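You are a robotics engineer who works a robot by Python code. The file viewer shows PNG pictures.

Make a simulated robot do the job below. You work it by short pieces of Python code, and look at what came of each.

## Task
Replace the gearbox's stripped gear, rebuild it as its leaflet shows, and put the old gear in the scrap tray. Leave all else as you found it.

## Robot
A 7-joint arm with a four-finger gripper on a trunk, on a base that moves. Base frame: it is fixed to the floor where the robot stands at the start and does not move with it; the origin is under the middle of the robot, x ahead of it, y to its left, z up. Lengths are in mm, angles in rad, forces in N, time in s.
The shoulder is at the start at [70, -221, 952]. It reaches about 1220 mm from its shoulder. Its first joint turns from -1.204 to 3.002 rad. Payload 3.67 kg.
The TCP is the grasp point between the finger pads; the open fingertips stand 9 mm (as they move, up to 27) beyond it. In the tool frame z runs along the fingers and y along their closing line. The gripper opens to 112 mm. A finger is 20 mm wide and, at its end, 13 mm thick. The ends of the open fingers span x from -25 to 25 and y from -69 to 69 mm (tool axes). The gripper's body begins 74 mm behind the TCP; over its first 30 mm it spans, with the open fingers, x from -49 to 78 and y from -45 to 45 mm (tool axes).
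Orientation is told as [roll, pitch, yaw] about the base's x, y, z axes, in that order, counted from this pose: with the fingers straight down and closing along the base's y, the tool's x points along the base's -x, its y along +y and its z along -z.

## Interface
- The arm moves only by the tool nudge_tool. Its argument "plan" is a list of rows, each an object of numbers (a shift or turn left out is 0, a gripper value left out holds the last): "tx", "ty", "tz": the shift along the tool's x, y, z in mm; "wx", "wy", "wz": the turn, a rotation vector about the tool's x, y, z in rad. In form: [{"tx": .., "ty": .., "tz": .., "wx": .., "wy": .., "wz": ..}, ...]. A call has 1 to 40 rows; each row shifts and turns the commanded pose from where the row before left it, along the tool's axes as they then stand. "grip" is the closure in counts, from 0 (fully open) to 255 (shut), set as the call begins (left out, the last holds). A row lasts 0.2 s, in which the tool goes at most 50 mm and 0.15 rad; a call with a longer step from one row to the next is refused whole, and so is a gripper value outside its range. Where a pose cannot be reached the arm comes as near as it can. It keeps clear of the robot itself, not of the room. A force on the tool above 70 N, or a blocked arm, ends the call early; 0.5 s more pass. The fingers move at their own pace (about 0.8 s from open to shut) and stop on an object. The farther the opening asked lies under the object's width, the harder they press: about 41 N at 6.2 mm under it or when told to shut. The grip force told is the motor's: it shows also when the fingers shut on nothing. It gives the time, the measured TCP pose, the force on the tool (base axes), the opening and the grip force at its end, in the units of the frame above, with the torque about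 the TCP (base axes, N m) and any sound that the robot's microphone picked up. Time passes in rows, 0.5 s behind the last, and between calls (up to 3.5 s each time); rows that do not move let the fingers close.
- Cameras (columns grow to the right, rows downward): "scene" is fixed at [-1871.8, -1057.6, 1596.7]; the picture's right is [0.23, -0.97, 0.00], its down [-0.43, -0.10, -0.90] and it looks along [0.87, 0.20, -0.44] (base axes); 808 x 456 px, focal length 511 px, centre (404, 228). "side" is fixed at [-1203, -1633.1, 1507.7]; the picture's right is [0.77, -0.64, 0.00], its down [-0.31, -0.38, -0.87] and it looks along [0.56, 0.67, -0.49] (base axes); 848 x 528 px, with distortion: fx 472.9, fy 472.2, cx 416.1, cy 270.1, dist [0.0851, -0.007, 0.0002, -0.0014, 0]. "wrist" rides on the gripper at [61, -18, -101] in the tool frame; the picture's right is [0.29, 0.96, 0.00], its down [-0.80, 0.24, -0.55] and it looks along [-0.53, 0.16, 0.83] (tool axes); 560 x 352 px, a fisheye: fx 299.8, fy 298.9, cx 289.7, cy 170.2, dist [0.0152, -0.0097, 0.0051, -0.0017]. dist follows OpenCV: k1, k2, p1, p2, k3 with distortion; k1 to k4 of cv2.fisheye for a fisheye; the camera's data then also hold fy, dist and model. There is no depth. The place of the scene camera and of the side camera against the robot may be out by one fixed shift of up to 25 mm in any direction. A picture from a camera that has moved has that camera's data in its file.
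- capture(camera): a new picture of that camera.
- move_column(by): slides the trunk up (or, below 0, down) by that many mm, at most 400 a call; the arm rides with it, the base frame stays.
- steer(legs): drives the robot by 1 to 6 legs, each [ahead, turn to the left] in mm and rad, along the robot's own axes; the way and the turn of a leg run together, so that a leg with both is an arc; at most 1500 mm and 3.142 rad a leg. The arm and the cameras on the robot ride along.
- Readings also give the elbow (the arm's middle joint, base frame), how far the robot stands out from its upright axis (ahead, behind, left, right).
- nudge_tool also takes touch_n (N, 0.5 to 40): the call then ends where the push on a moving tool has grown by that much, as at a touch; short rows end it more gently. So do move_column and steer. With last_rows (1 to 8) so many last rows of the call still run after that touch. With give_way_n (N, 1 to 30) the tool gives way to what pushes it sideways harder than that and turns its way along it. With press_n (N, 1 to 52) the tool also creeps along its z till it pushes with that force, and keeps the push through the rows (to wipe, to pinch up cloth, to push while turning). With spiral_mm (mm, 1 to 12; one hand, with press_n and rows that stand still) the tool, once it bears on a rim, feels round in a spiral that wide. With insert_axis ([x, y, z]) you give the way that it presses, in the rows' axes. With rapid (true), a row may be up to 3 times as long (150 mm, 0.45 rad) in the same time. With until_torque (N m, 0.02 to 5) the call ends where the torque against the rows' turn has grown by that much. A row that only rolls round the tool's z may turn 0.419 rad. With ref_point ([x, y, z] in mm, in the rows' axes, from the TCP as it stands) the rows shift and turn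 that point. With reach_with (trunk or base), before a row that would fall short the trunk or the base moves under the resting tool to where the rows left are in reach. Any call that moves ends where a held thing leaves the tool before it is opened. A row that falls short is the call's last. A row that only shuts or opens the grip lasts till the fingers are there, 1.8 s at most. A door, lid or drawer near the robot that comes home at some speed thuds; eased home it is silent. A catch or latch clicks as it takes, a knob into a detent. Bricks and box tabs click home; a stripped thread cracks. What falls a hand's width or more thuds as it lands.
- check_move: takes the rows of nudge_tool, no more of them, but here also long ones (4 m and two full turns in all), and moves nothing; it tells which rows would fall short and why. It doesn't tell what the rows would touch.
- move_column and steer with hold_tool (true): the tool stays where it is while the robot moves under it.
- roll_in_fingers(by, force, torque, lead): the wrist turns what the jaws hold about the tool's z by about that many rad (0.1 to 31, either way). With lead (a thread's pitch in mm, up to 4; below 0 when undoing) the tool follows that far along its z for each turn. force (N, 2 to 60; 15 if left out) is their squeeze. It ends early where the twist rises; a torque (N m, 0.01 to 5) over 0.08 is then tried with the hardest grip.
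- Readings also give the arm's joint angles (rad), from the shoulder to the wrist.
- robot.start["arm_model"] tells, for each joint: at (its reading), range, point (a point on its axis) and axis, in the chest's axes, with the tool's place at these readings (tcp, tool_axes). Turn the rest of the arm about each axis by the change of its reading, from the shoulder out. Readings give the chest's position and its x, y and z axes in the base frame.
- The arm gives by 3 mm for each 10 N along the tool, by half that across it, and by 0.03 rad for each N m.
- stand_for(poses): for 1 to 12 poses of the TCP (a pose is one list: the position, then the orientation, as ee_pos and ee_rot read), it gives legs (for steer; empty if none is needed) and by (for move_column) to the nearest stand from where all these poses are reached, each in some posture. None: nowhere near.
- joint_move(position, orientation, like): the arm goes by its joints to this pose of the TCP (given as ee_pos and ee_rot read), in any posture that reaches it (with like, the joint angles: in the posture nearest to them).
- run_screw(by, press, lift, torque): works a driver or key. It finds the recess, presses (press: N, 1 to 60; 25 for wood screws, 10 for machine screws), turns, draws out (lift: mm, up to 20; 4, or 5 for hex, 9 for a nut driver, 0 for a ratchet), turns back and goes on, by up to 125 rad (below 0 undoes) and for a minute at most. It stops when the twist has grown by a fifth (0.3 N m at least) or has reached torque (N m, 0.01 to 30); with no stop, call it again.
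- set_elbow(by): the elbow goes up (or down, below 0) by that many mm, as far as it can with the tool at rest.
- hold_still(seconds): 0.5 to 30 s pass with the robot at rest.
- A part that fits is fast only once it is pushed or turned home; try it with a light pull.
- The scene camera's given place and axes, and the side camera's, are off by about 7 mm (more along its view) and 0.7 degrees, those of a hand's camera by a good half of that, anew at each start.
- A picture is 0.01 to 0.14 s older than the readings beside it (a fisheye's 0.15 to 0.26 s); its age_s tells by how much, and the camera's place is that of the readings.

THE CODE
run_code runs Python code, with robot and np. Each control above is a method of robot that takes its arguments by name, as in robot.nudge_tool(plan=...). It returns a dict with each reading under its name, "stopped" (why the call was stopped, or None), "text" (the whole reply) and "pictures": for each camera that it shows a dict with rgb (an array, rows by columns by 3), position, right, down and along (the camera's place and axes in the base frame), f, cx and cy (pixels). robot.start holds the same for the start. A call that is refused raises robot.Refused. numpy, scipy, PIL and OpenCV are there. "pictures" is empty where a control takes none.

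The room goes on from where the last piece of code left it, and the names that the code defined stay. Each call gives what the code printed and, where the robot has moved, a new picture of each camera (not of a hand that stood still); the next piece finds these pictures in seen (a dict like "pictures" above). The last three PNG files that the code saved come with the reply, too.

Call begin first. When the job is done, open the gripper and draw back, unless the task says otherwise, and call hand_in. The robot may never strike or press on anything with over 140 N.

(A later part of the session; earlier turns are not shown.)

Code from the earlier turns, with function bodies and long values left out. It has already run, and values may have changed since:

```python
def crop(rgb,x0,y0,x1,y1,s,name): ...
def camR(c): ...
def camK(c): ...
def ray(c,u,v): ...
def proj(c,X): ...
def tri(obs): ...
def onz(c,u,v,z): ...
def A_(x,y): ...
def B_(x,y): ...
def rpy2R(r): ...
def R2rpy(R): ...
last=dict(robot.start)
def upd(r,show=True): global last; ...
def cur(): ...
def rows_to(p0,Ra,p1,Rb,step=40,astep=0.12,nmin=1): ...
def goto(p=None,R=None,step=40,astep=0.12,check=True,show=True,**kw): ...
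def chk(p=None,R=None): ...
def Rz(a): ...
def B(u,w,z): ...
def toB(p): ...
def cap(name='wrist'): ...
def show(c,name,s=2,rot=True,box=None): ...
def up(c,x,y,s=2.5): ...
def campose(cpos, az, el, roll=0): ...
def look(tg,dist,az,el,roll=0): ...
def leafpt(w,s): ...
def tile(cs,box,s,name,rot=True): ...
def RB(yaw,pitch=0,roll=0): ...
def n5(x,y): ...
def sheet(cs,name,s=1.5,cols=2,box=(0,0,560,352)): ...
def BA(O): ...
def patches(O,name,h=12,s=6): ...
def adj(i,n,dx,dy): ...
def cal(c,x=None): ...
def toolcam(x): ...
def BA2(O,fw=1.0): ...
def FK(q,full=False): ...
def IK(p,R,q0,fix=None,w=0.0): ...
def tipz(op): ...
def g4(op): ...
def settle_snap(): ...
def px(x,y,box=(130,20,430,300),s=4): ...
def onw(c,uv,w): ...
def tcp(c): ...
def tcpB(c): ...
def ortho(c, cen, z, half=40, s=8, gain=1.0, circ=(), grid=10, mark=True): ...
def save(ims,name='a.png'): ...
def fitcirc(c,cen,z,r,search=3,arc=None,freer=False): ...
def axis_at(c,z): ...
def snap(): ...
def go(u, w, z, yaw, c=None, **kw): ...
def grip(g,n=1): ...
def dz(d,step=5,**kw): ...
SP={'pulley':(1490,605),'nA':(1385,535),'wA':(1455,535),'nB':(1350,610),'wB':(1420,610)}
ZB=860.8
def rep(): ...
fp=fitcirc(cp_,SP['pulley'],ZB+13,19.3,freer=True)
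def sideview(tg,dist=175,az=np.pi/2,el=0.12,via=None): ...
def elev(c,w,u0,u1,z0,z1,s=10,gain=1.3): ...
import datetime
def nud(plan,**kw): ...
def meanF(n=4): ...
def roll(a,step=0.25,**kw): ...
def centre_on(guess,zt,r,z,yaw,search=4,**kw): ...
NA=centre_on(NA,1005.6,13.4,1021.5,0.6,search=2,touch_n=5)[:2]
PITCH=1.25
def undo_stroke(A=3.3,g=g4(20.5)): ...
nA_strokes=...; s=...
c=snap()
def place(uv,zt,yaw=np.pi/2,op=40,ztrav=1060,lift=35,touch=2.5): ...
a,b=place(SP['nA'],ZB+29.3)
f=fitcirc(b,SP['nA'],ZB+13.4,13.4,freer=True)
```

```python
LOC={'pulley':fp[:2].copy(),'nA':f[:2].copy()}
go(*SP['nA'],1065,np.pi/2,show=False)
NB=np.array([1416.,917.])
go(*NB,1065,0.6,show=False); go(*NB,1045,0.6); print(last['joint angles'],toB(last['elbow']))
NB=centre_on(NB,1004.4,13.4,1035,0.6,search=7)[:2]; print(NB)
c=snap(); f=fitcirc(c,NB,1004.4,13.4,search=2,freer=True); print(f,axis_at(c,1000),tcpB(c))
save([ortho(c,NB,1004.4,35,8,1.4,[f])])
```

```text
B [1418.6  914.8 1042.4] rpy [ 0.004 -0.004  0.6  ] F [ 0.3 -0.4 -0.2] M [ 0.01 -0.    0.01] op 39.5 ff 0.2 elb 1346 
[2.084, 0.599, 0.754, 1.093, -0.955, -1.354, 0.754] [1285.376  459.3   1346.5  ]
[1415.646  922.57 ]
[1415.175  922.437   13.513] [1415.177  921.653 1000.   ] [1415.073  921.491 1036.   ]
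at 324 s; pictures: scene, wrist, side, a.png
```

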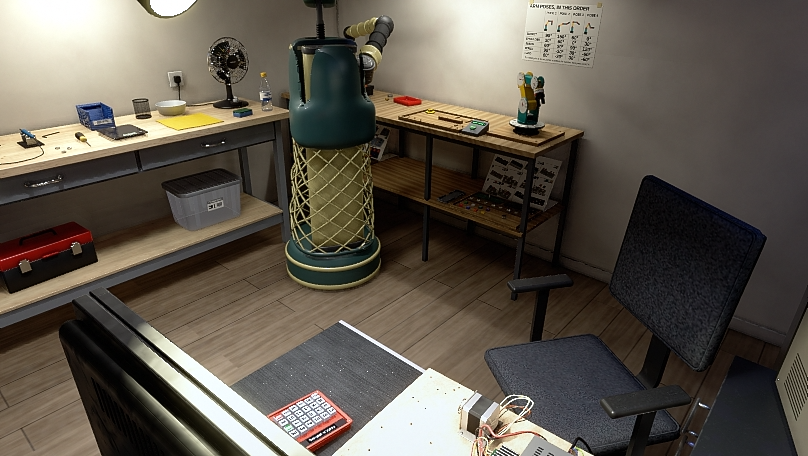

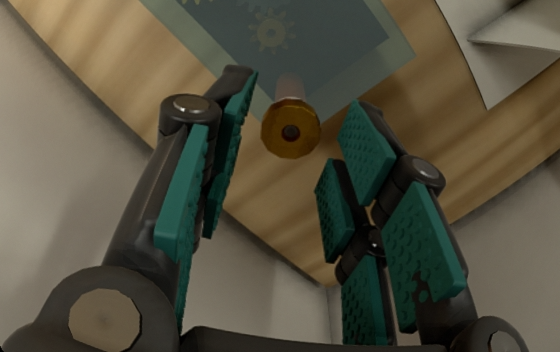

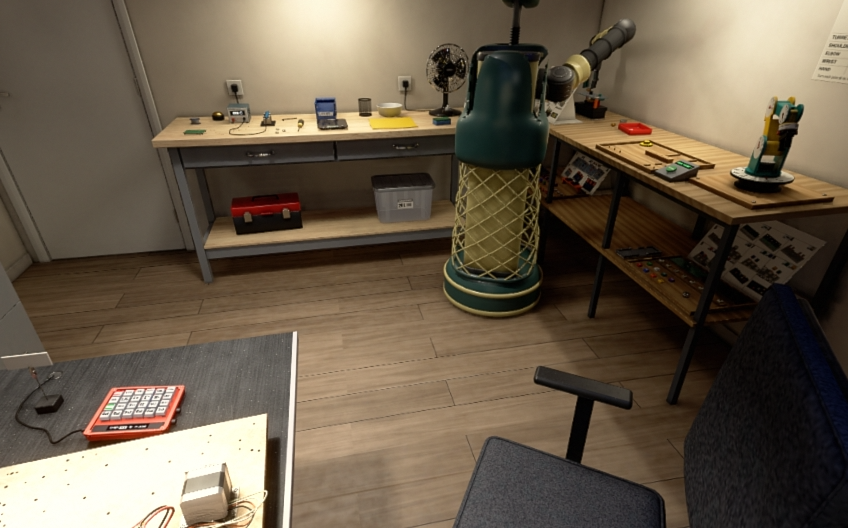

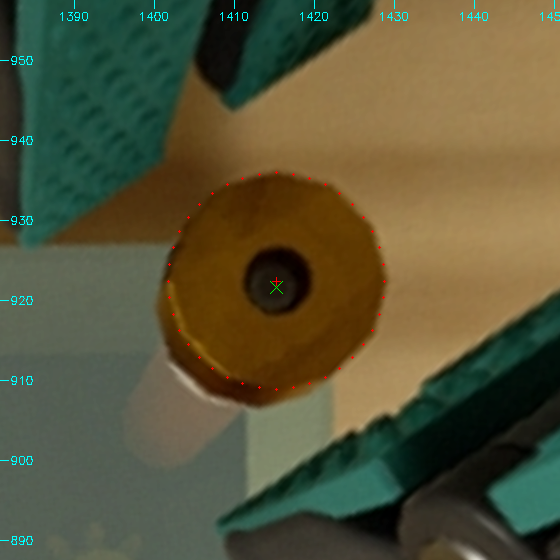

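```python
go(f[0],f[1],1020.0,0.6,c,step=4,touch_n=5)
c=snap(); f=fitcirc(c,NB,1004.4,13.4,search=2,freer=True); print(f,axis_at(c,1000),tcpB(c))
grip(255,3)
for i in range(3):
    nud([{'wz':-0.04}]); rep()
for i in range(4):
    nud([{'wz':-0.1}]*3); rep()
nud([{}]*2,grip=g4(36)); roll(1.32,0.4); c=snap(); print(tcpB(c))
f=fitcirc(c,NB,1004.6,13.4,search=2,freer=True); print(f,axis_at(c,1000),tcpB(c))
save([ortho(c,NB,1004.4,35,8,1.4,[f])])
```

```text
B [1414.9  921.8 1020.4] rpy [0.001 0.004 0.608] F [ 0.3  0.1 -0.3] M [-0.01  0.02 -0.01] op 39.5 ff 0.0 elb 1333 
[1414.679  921.85    13.505] [1414.03  921.77 1000.  ] [1414.138  921.804 1020.469]
B [1415.5  921.1 1020.4] rpy [-0.006  0.003  0.608] F [3.4 1.2 0.5] M [0.07 0.03 0.1 ] op 24.3 ff 40.8 elb 1328 ['mean force: [2.09, -0.4, 0.02]']
B [1415.8  921.1 1020.4] rpy [-0.001  0.002  0.642] F [2.7 0.  0. ] M [ 0.06  0.04 -0.09] op 24.0 ff 40.7 elb 1333 
B [1415.9  921.2 1020.3] rpy [0.001 0.002 0.673] F [ 2.9  4.2 -0.1] M [ 0.1  -0.03 -0.11] op 24.0 ff 40.2 elb 1331 
B [1415.9  921.3 1020.4] rpy [-0.001  0.002  0.716] F [ 3.3  3.9 -0.2] M [ 0.1   0.04 -0.1 ] op 24.0 ff 40.7 elb 1331 
B [1416.   921.2 1020.3] rpy [0.    0.002 1.017] F [0.9 1.3 0.9] M [ 0.03 -0.01 -0.12] op 24.0 ff 40.8 elb 1324 
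B [1416.   921.2 1020.4] rpy [0.002 0.001 1.318] F [ 2.7  5.3 -0.2] M [ 0.    0.01 -0.07] op 24.0 ff 41.0 elb 1318 
B [1416.   921.2 1020.4] rpy [0.003 0.001 1.617] F [4.9 3.9 0.8] M [-0.01  0.08 -0.07] op 24.0 ff 41.2 elb 1310 
B [1416.3  921.1 1019.5] rpy [0.002 0.002 1.916] F [ 4.2  3.1 -0.2] M [-0.06 -0.01 -0.08] op 24.0 ff 40.7 elb 1305 
[1415.22   921.827 1018.285]
[1416.209  921.355   13.339] [1415.127  921.729 1000.   ] [1415.22   921.827 1018.285]
at 337 s; pictures: scene, wrist, side, a.png
```

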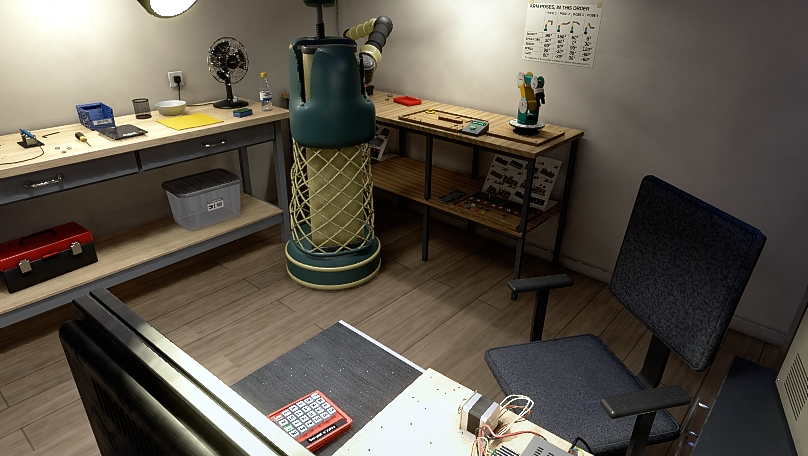

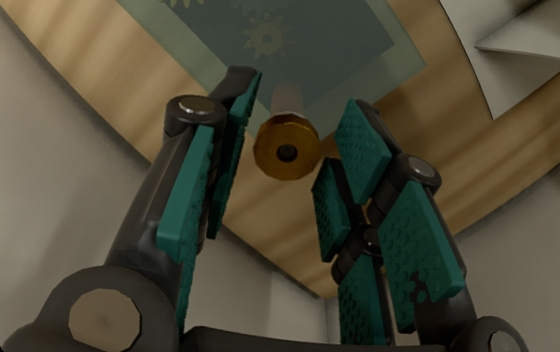

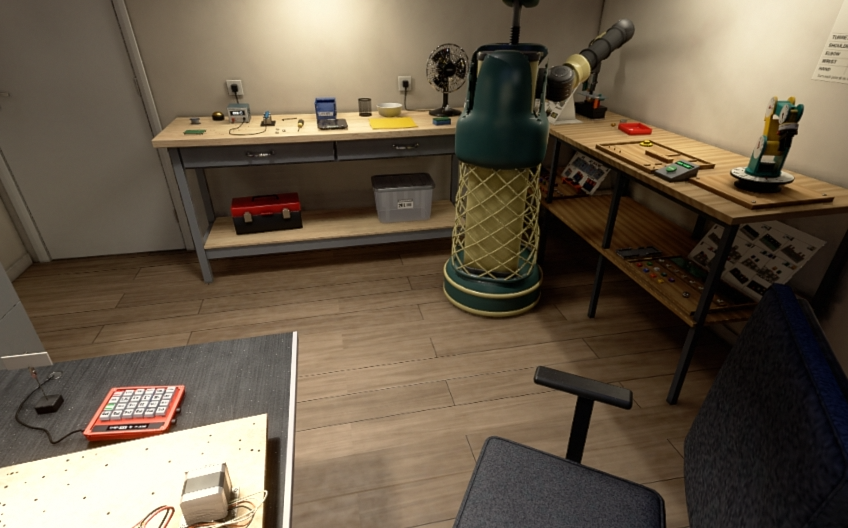

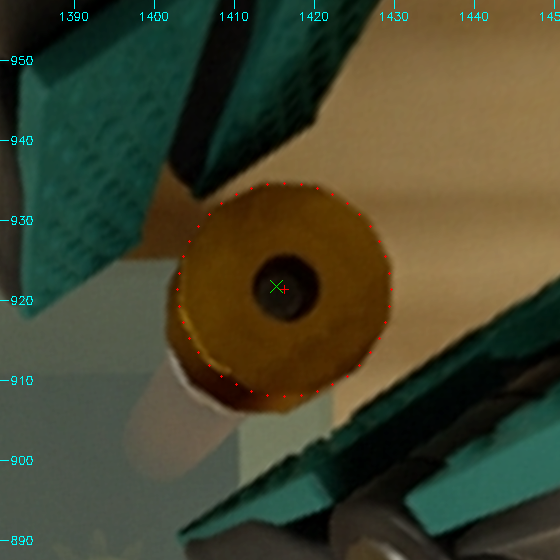

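```python
go(f[0],f[1],1019.5,0.6,c,show=False)
nB_strokes=0
for i in range(9):
    s=undo_stroke(); nB_strokes+=1
    if s!='on': break
print(s,nB_strokes); c=snap(); print(tcpB(c))
sheet([c],'a.png',3,1,(150,0,450,260))
```

```text
op 24.2 ff 15.7 M -0.02 F0 [ 1.5  4.6 -3. ] F1 [ 1.1  4.1 -2.7] up 0.8 [1416.9  921.6 1020.3] q7 -2.475
op 24.9 ff 15.2 M -0.05 F0 [0.6 6.4 0.1] F1 [ 0.6  6.6 -1.9] up 1.6 [1415.9  921.7 1021.6] q7 -2.478
op 24.4 ff 20.2 M 0.0 F0 [0.8 2.2 1.7] F1 [ 2.1  5.2 -2.8] up 2.4 [1415.3  920.  1022.9] q7 -2.487
op 26.0 ff 23.5 M -0.02 F0 [ 0.7  8.3 -0.2] F1 [ 0.7  7.8 -1.8] up 0.8 [1416.6  923.1 1022.9] q7 -2.496
op 25.1 ff 22.2 M -0.01 F0 [4.1 2.7 1.8] F1 [ 3.6  2.8 -2.3] up 1.6 [1417.2  920.3 1023.6] q7 -2.506
op 24.4 ff 19.4 M -0.02 F0 [ 2.1  4.8 -0.3] F1 [ 1.7  5.1 -3.7] up 1.6 [1415.6  921.7 1023.5] q7 -2.506
op 23.9 ff 16.0 M -0.02 F0 [2.  5.2 0.1] F1 [ 1.4  4.7 -3.4] up 2.4 [1414.9  921.1 1025.4] q7 -2.512
op 24.1 ff 19.2 M -0.02 F0 [0.9 5.1 0.2] F1 [ 0.3  3.  -1.6] up 4.0 [1416.   920.1 1030.3] q7 -2.532
off 8
[1417.471  919.916 1028.091]
at 436 s; pictures: scene, wrist, side, a.png
```

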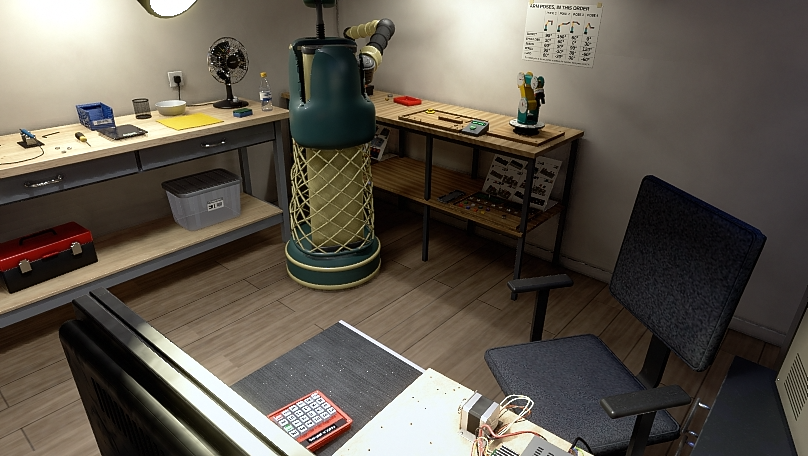

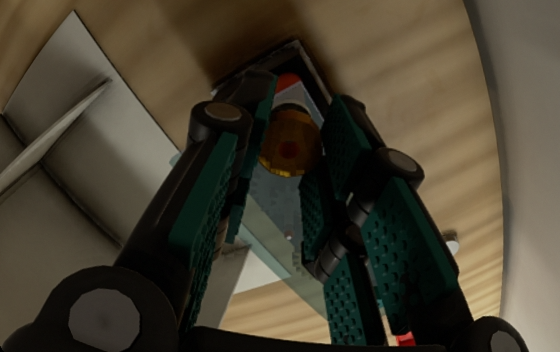

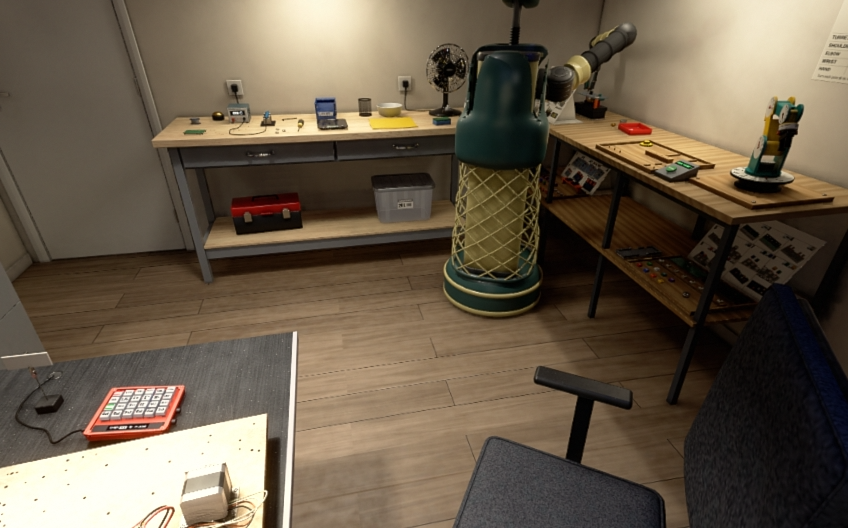

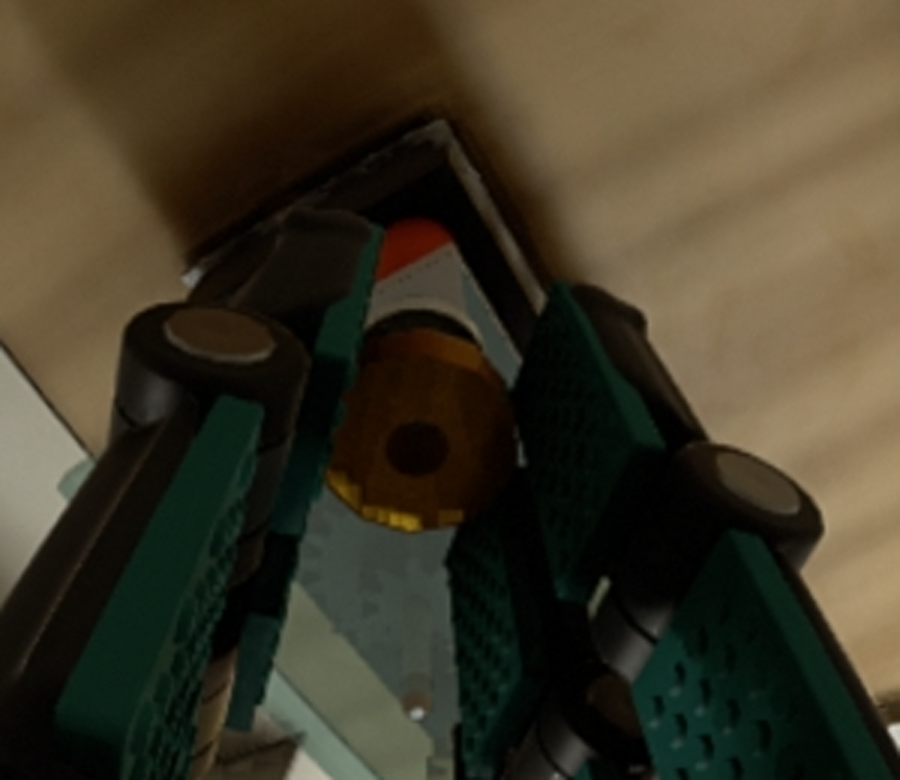

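```python
nud([{}]*2,grip=255); dz(3,1,touch_n=5); dz(5,1,touch_n=5)
if not last['stopped'] and last['force'][2]>-3:
    dz(28,8)
    go(*NB,1065,np.pi/2+1.0,show=False)
    a,b=place(SP['nB'],ZB+28.5)
    f=fitcirc(b,SP['nB'],ZB+13.4,13.4,freer=True); print(f); LOC['nB']=f[:2].copy(); save([ortho(b,SP['nB'],ZB+13.4,35,8,1.2,[f])])
```

```text
B [1416.   919.  1032.1] rpy [-0.002 -0.003 -2.376] F [-0.3 -0.1 -0.4] M [ 0.01 -0.03  0.02] op 24.1 ff 38.6 elb 1322 
B [1416.   919.5 1036.8] rpy [-0.002 -0.002 -2.376] F [-0.3  0.1 -0.7] M [ 0.03  0.01 -0.02] op 24.1 ff 39.4 elb 1324 
B [1416.7  919.  1065.6] rpy [-0.002 -0.002 -2.376] F [-0.1  0.  -0.2] M [-0.    0.01  0.01] op 24.1 ff 39.1 elb 1335 
B [1350.2  612.   889.6] rpy [0.002 0.002 1.569] F [-0.9 -0.   0.5] M [ 0.04 -0.01  0.  ] op 24.1 ff 39.0 elb 1389 ['stopped in row 10: the force on the tool changed by as much as was asked']
touch [1349.65   612.006  887.878]
B [1349.5  611.6  923.5] rpy [0.003 0.002 1.569] F [-0.3 -0.2  0.4] M [-0.01  0.    0.  ] op 40.1 ff 0.1 elb 1402 
[1350.051  610.31    13.424]
at 455 s; pictures: scene, wrist, side, a.png
```

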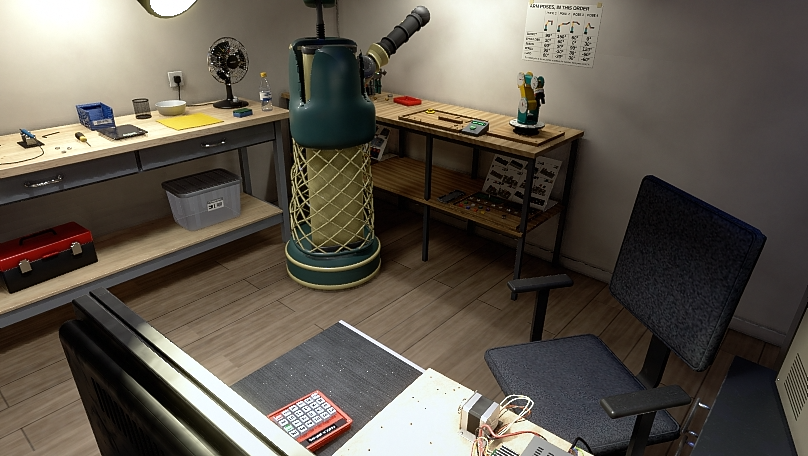

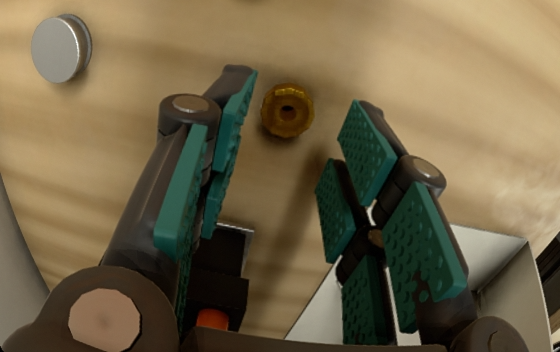

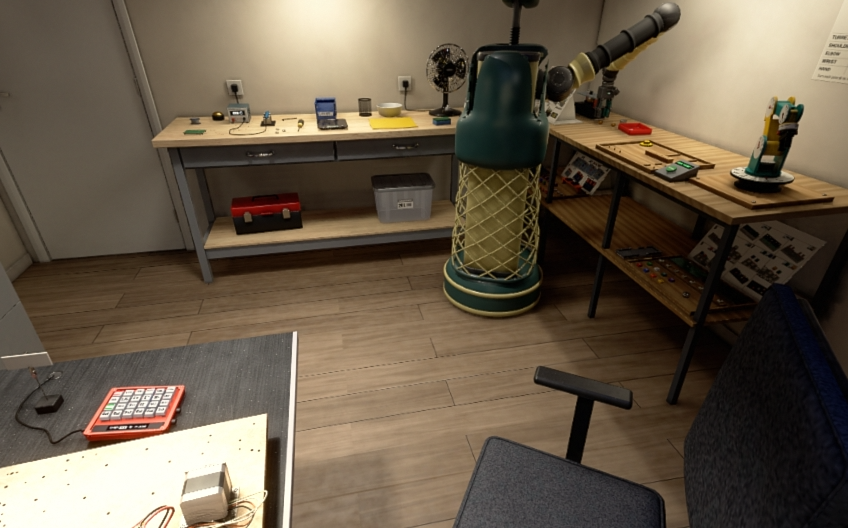

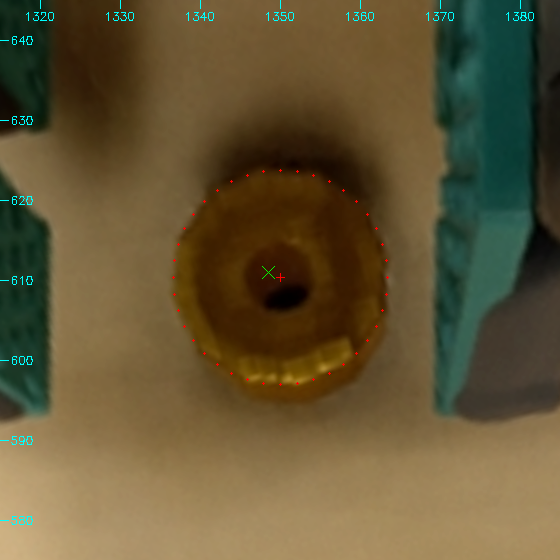

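```python
go(*SP['nB'],1060,np.pi/2,show=False)
go(*NA,1060,0.75,grip=g4(34),show=False); go(*NA,1036,0.75,show=False)
c=snap(); f=fitcirc(c,NA,991,11,search=4,freer=True); print(f,axis_at(c,1000),tcpB(c))
save([ortho(c,NA,991,35,8,1.2,[f]),ortho(c,NA,1002,35,8,1.2,[f])])
```

```text
[1363.38   719.452   11.164] [1364.062  721.948 1000.   ] [1364.168  721.818 1036.164]
at 461 s; pictures: scene, wrist, side, a.png
```

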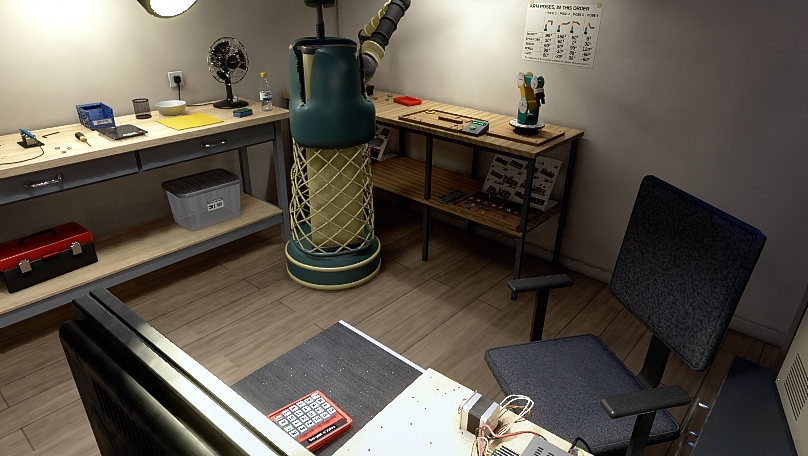

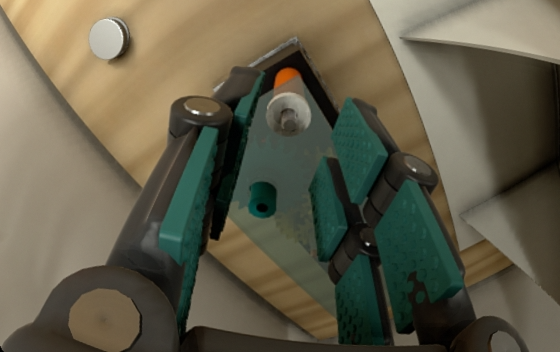

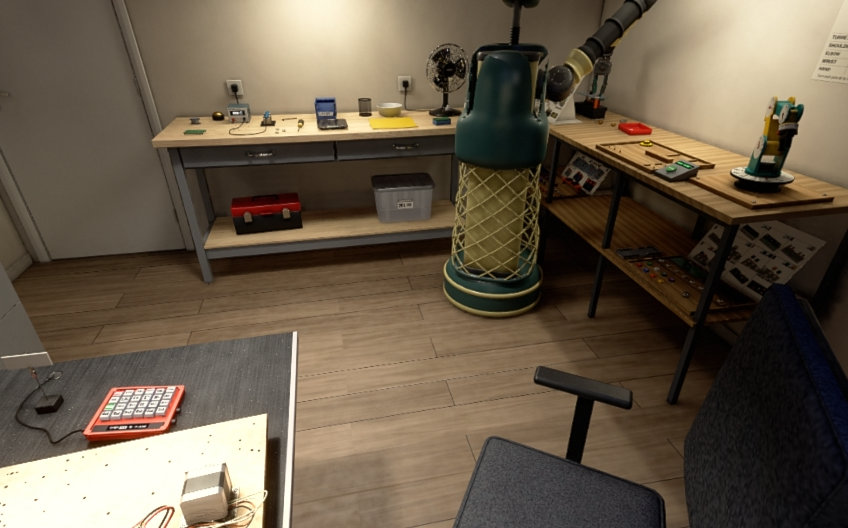

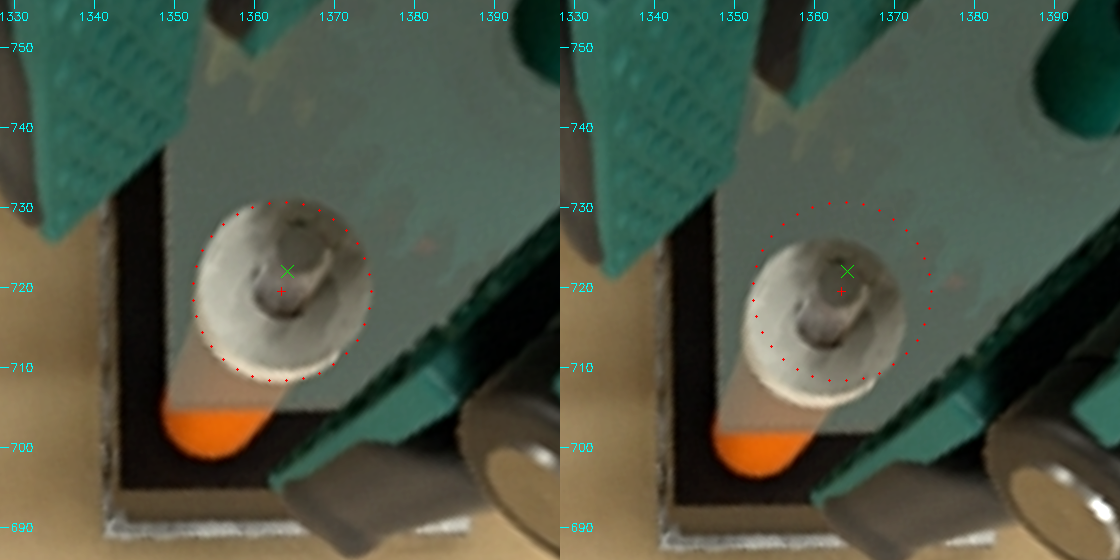

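```python
NA=np.array([1363.7,720.3])
go(*NA,1020,0.75,c,step=4,touch_n=4)
c=snap(); f=fitcirc(c,NA,991,10.9,search=2); print(f,axis_at(c,991),tcpB(c))
dz(-12,1,touch_n=2.5); c=snap(); print('touch',tcpB(c)); a=c
dz(0.9); grip(g4(16),3); b=snap()
dz(6,1,touch_n=5); dz(12,2,touch_n=5); c=snap()
sheet([a,b,c],'a.png',3,3,(200,40,400,240))
```

```text
B [1364.   720.2 1021.1] rpy [-0.005  0.     0.758] F [-0.4  1.   0.7] M [0.   0.01 0.01] op 33.9 ff 0.2 elb 1477 
[1362.931  720.694] [1363.631  720.105  991.   ] [1363.564  720.231 1020.892]
B [1363.7  717.8 1014.4] rpy [-0.002  0.001  0.757] F [-1.  -0.3  1.1] M [ 0.04  0.02 -0.02] op 33.9 ff 0.2 elb 1474 ['stopped in row 11: the force on the tool changed by as much as was asked']
touch [1364.215  719.865 1012.374]
B [1365.5  719.  1013.9] rpy [-0.004 -0.001  0.757] F [-0.5 -0.6 -0.8] M [ 0.   -0.02 -0.01] op 33.9 ff 0.0 elb 1470 
B [1364.7  720.  1014.5] rpy [-0.001 -0.001  0.757] F [-0.1  2.2  0.7] M [ 0.04 -0.06  0.02] op 18.1 ff 11.9 elb 1470 ['mean force: [0.33, 1.32, 0.63]']
B [1363.8  719.2 1020.4] rpy [-0.001  0.001  0.757] F [-2.6  1.  -0.2] M [-0.01  0.05 -0.03] op 18.1 ff 11.5 elb 1473 
B [1363.9  718.6 1031.6] rpy [-0.001  0.001  0.757] F [-0.8  0.7 -1.2] M [0.02 0.   0.02] op 18.1 ff 11.3 elb 1477
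at 474 s; pictures: scene, wrist, side, a.png
```

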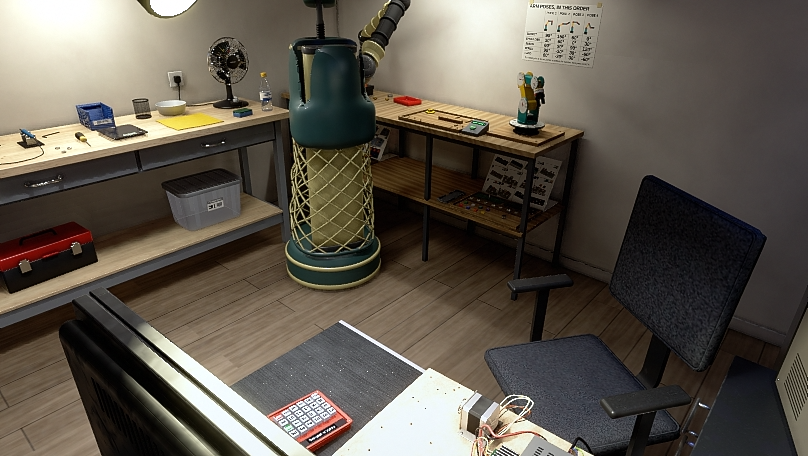

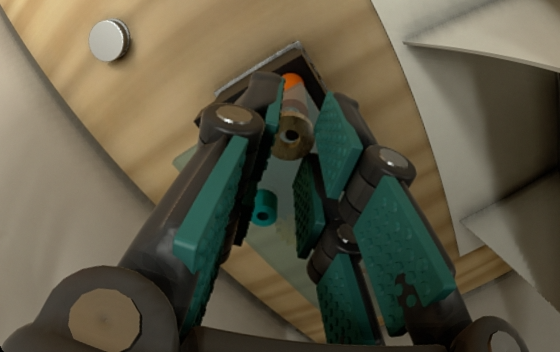

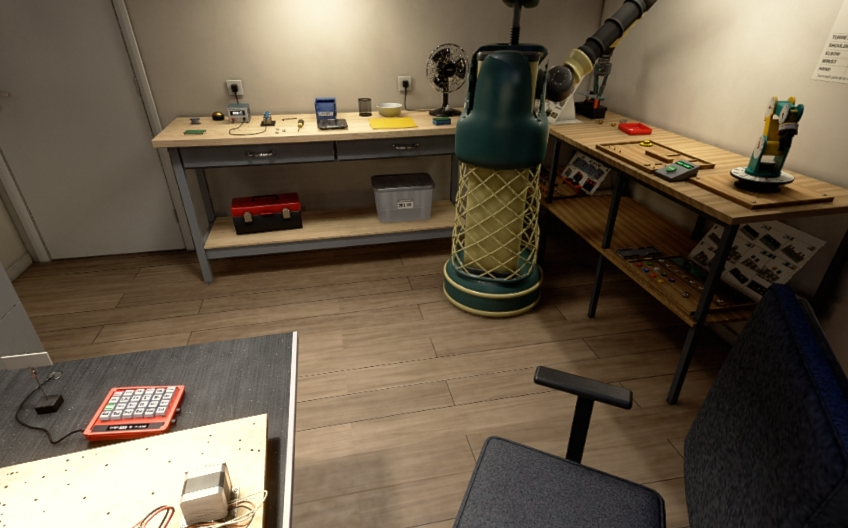

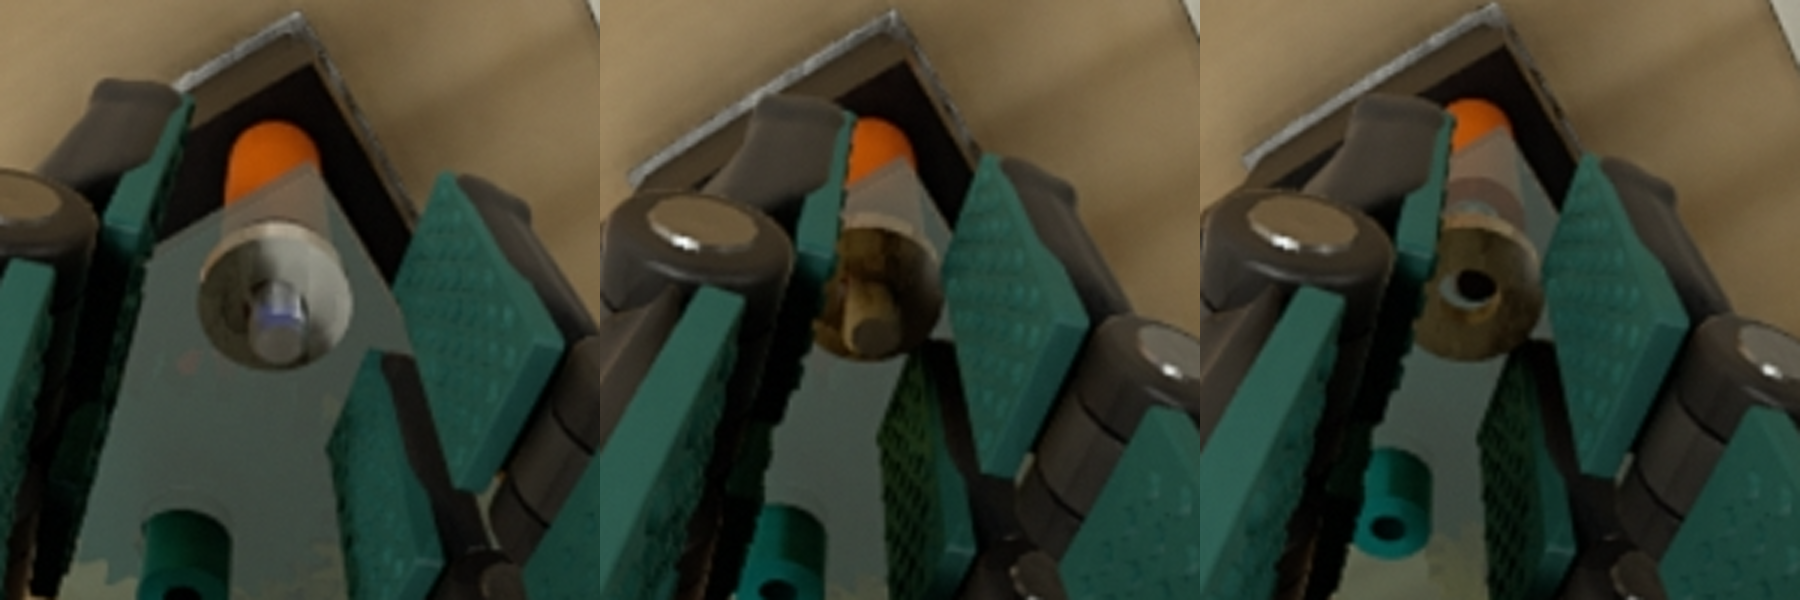

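```python
dz(28,10)
a,b=place(SP['wA'],ZB+27.3,op=34,touch=2)
f=fitcirc(b,SP['wA'],ZB+5,11,freer=True); print(f); LOC['wA']=f[:2].copy(); i1=ortho(b,SP['wA'],ZB+5,35,8,1.2,[f])
go(*SP['wA'],1060,np.pi/2,show=False)
NB=np.array([1416.,920.])
go(*NB,1060,0.75,show=False); go(*NB,1036,0.75,show=False)
c=snap(); f=fitcirc(c,NB,991,10.9,search=4); print(f,axis_at(c,1000),tcpB(c))
save([i1,ortho(c,NB,991,35,8,1.4,[(*f,10.9)]),ortho(c,NB,1002,35,8,1.4,[(*f,3)])])
```

```text
B [1364.7  719.6 1060.9] rpy [-0.003  0.001  0.757] F [-0.3  0.2 -0.4] M [ 0.03 -0.04  0.01] op 18.1 ff 11.4 elb 1487 
B [1458.7  538.   889.9] rpy [-0.003  0.001  1.568] F [-0.1  0.4  0.8] M [-0.03 -0.01  0.04] op 18.1 ff 11.7 elb 1392 ['stopped in row 9: the force on the tool changed by as much as was asked']
touch [1458.771  538.142  887.689]
B [1458.   535.6  924.1] rpy [-0.003  0.001  1.568] F [ 0.6  0.1 -0.4] M [ 0.02  0.   -0.03] op 33.0 ff 0.0 elb 1411 
[1458.77   536.691   10.787]
[1415.047  920.65 ] [1415.587  922.285 1000.   ] [1415.635  922.229 1037.5  ]
at 492 s; pictures: scene, wrist, side, a.png
```

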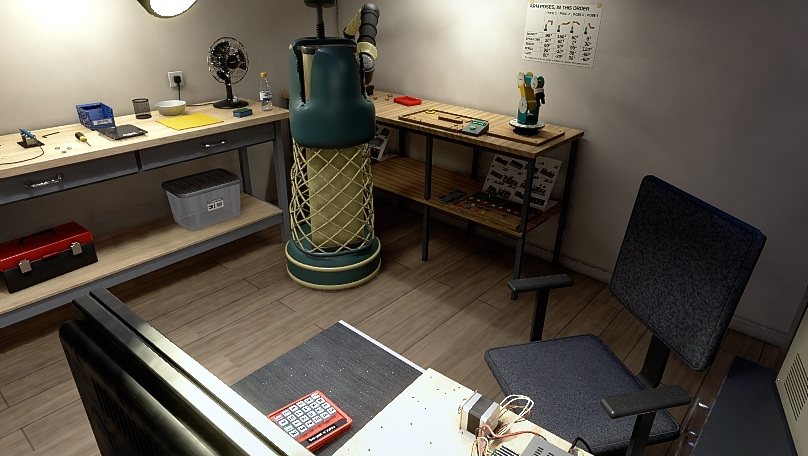

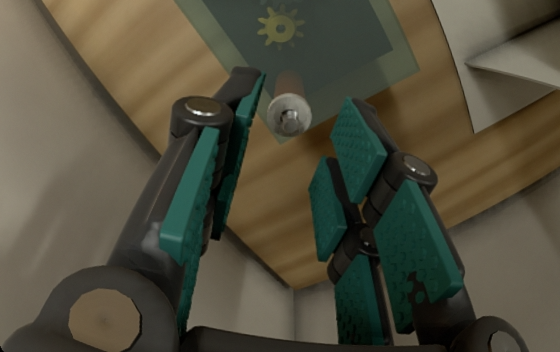

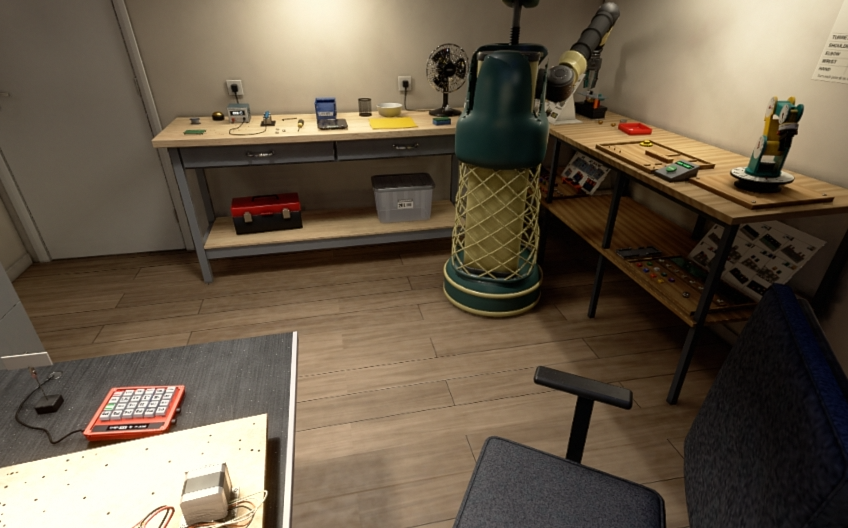

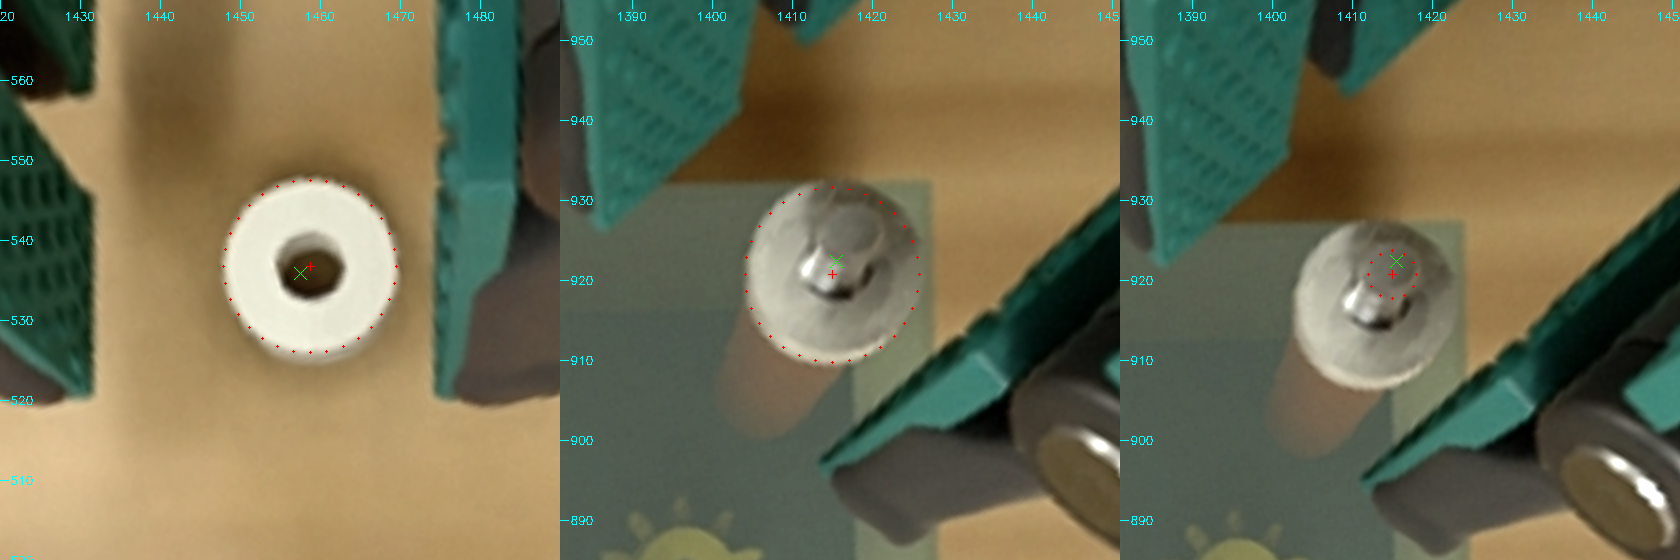

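```python
NB=np.array([1415.3,921.3])
go(*NB,1019,0.75,c,step=4,touch_n=4)
c=snap(); f=fitcirc(c,NB,991,10.9,search=2); print(f,axis_at(c,991),tcpB(c))
dz(-10,1,touch_n=2.5); c=snap(); print('touch',tcpB(c)); a=c
dz(0.9); grip(g4(15),3); b=snap()
dz(6,1,touch_n=6); dz(12,2,touch_n=6); c=snap()
sheet([a,b,c],'a.png',3,3,(200,40,400,240))
if 16<last['opening']<22 and tcpB(c)[2]>1028:
    dz(28,10)
    a,b=place(SP['wB'],ZB+27.3,op=34,touch=2)
    f=fitcirc(b,SP['wB'],ZB+5,11,freer=True,search=5); print(f); LOC['wB']=f[:2].copy(); save(ortho(b,SP['wB'],ZB+5,35,8,1.2,[f]),'b.png')
```

```text
B [1418.   918.5 1018. ] rpy [0.003 0.001 0.753] F [ 0.   0.  -0.6] M [ 0.    0.01 -0.01] op 33.0 ff 0.1 elb 1404 
[1416.496  921.089] [1417.586  919.878  991.   ] [1417.641  919.846 1019.36 ]
B [1418.   918.7 1012.7] rpy [ 0.003 -0.001  0.753] F [0.3 0.3 1. ] M [-0.   -0.01  0.  ] op 33.0 ff 0.1 elb 1401 ['stopped in row 8: the force on the tool changed by as much as was asked']
touch [1416.177  919.757 1012.88 ]
B [1417.8  918.8 1013.7] rpy [0.003 0.001 0.753] F [ 0.3  0.9 -0.7] M [-0.04  0.    0.02] op 33.0 ff 0.0 elb 1400 
B [1417.4  920.3 1013.9] rpy [ 0.005 -0.     0.752] F [-0.7  3.4  0.3] M [ 0.06 -0.01  0.  ] op 18.0 ff 16.0 elb 1399 ['mean force: [-0.04, 1.75, -0.02]']
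B [1417.2  919.6 1019.4] rpy [ 0.009 -0.001  0.753] F [-0.6  4.9 -1.5] M [0.09 0.02 0.01] op 18.0 ff 16.1 elb 1402 
B [1418.8  918.9 1031.3] rpy [0.004 0.001 0.75 ] F [ 0.  -0.2 -0.5] M [ 0.01 -0.03  0.  ] op 18.0 ff 15.5 elb 1405 
B [1417.1  919.  1059.9] rpy [0.004 0.001 0.75 ] F [ 0.2 -0.8  0.2] M [-0.01 -0.    0.03] op 18.0 ff 15.8 elb 1422 
B [1417.9  610.6  886.9] rpy [0.004 0.001 1.57 ] F [ 0.2  0.3 -0.2] M [0.01 0.   0.04] op 18.0 ff 15.3 elb 1415 ['stopped in row 11: the force on the tool changed by as much as was asked']
touch [1418.022  610.948  887.596]
B [1419.2  610.5  924.2] rpy [0.004 0.001 1.57 ] F [ 0.1 -0.   0.1] M [-0.01 -0.   -0.01] op 33.2 ff 0.0 elb 1434 
[1418.46   611.936   10.818]
at 517 s; pictures: scene, wrist, side, a.png, b.png
```

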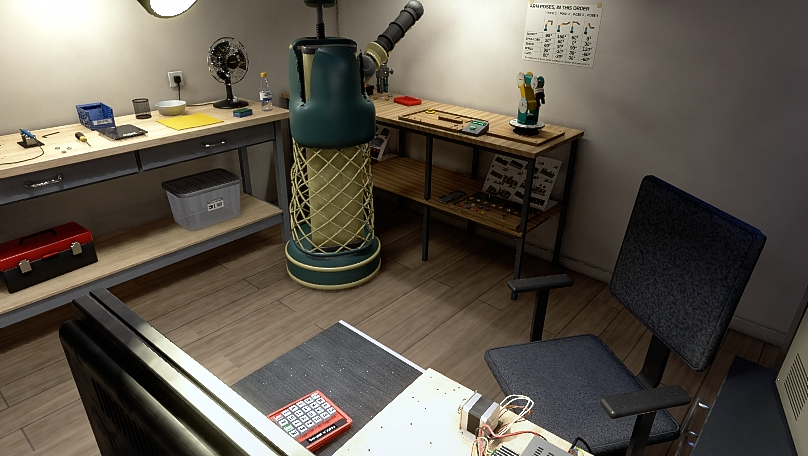

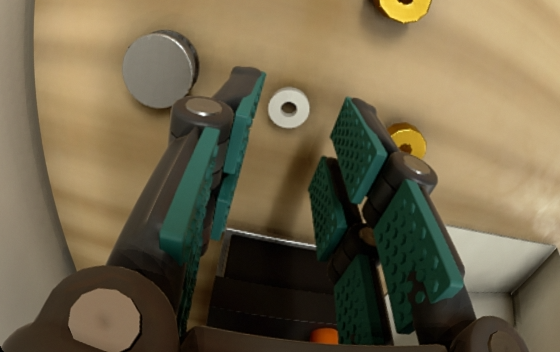

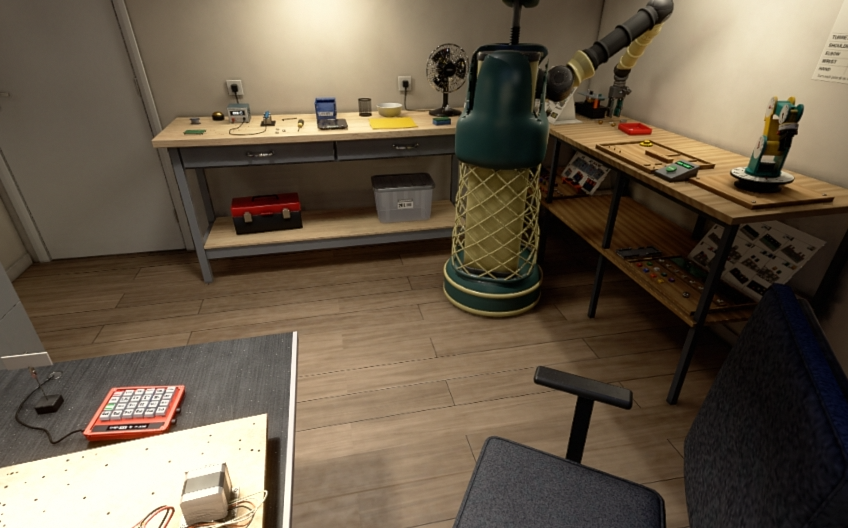

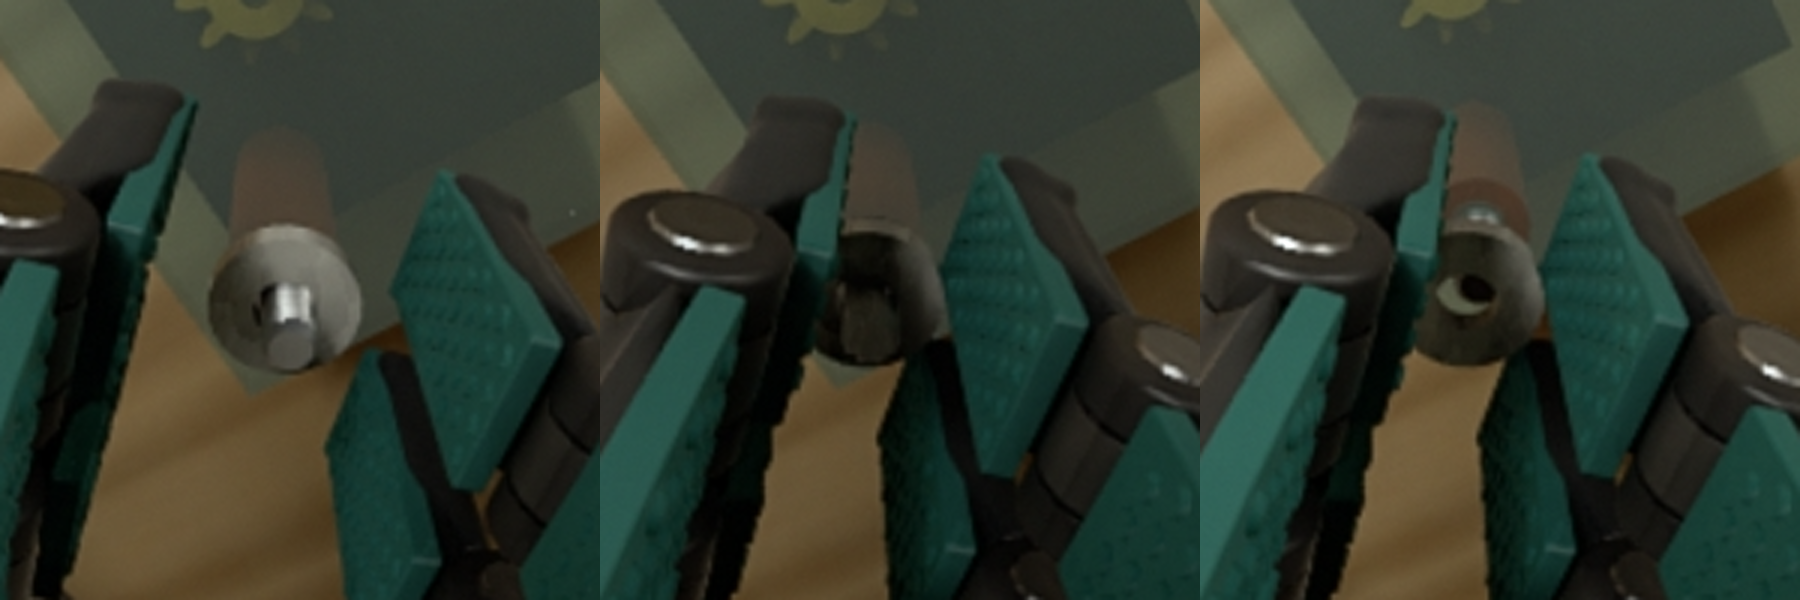

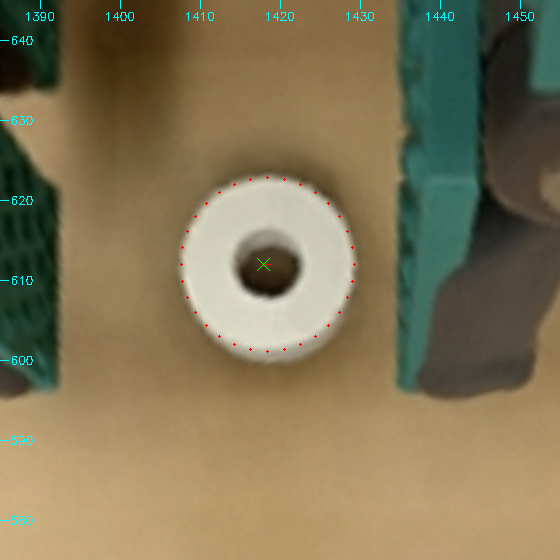

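```python
go(*SP['wB'],1065,np.pi/2,show=False)
go(1388,790,1070,np.pi/2,grip=0,show=False); cA=snap()
go(1388,832,1045,np.pi/2,grip=g4(40),show=False); cB=snap(); print(tcpB(cB))
save([ortho(cA,(1390,820),986,120,4,1.5,grid=20),ortho(cB,(1388,832),1005.6,30,12,2.0)])
```

```text
[1387.847  833.954 1046.406]
at 523 s; pictures: scene, wrist, side, a.png
```

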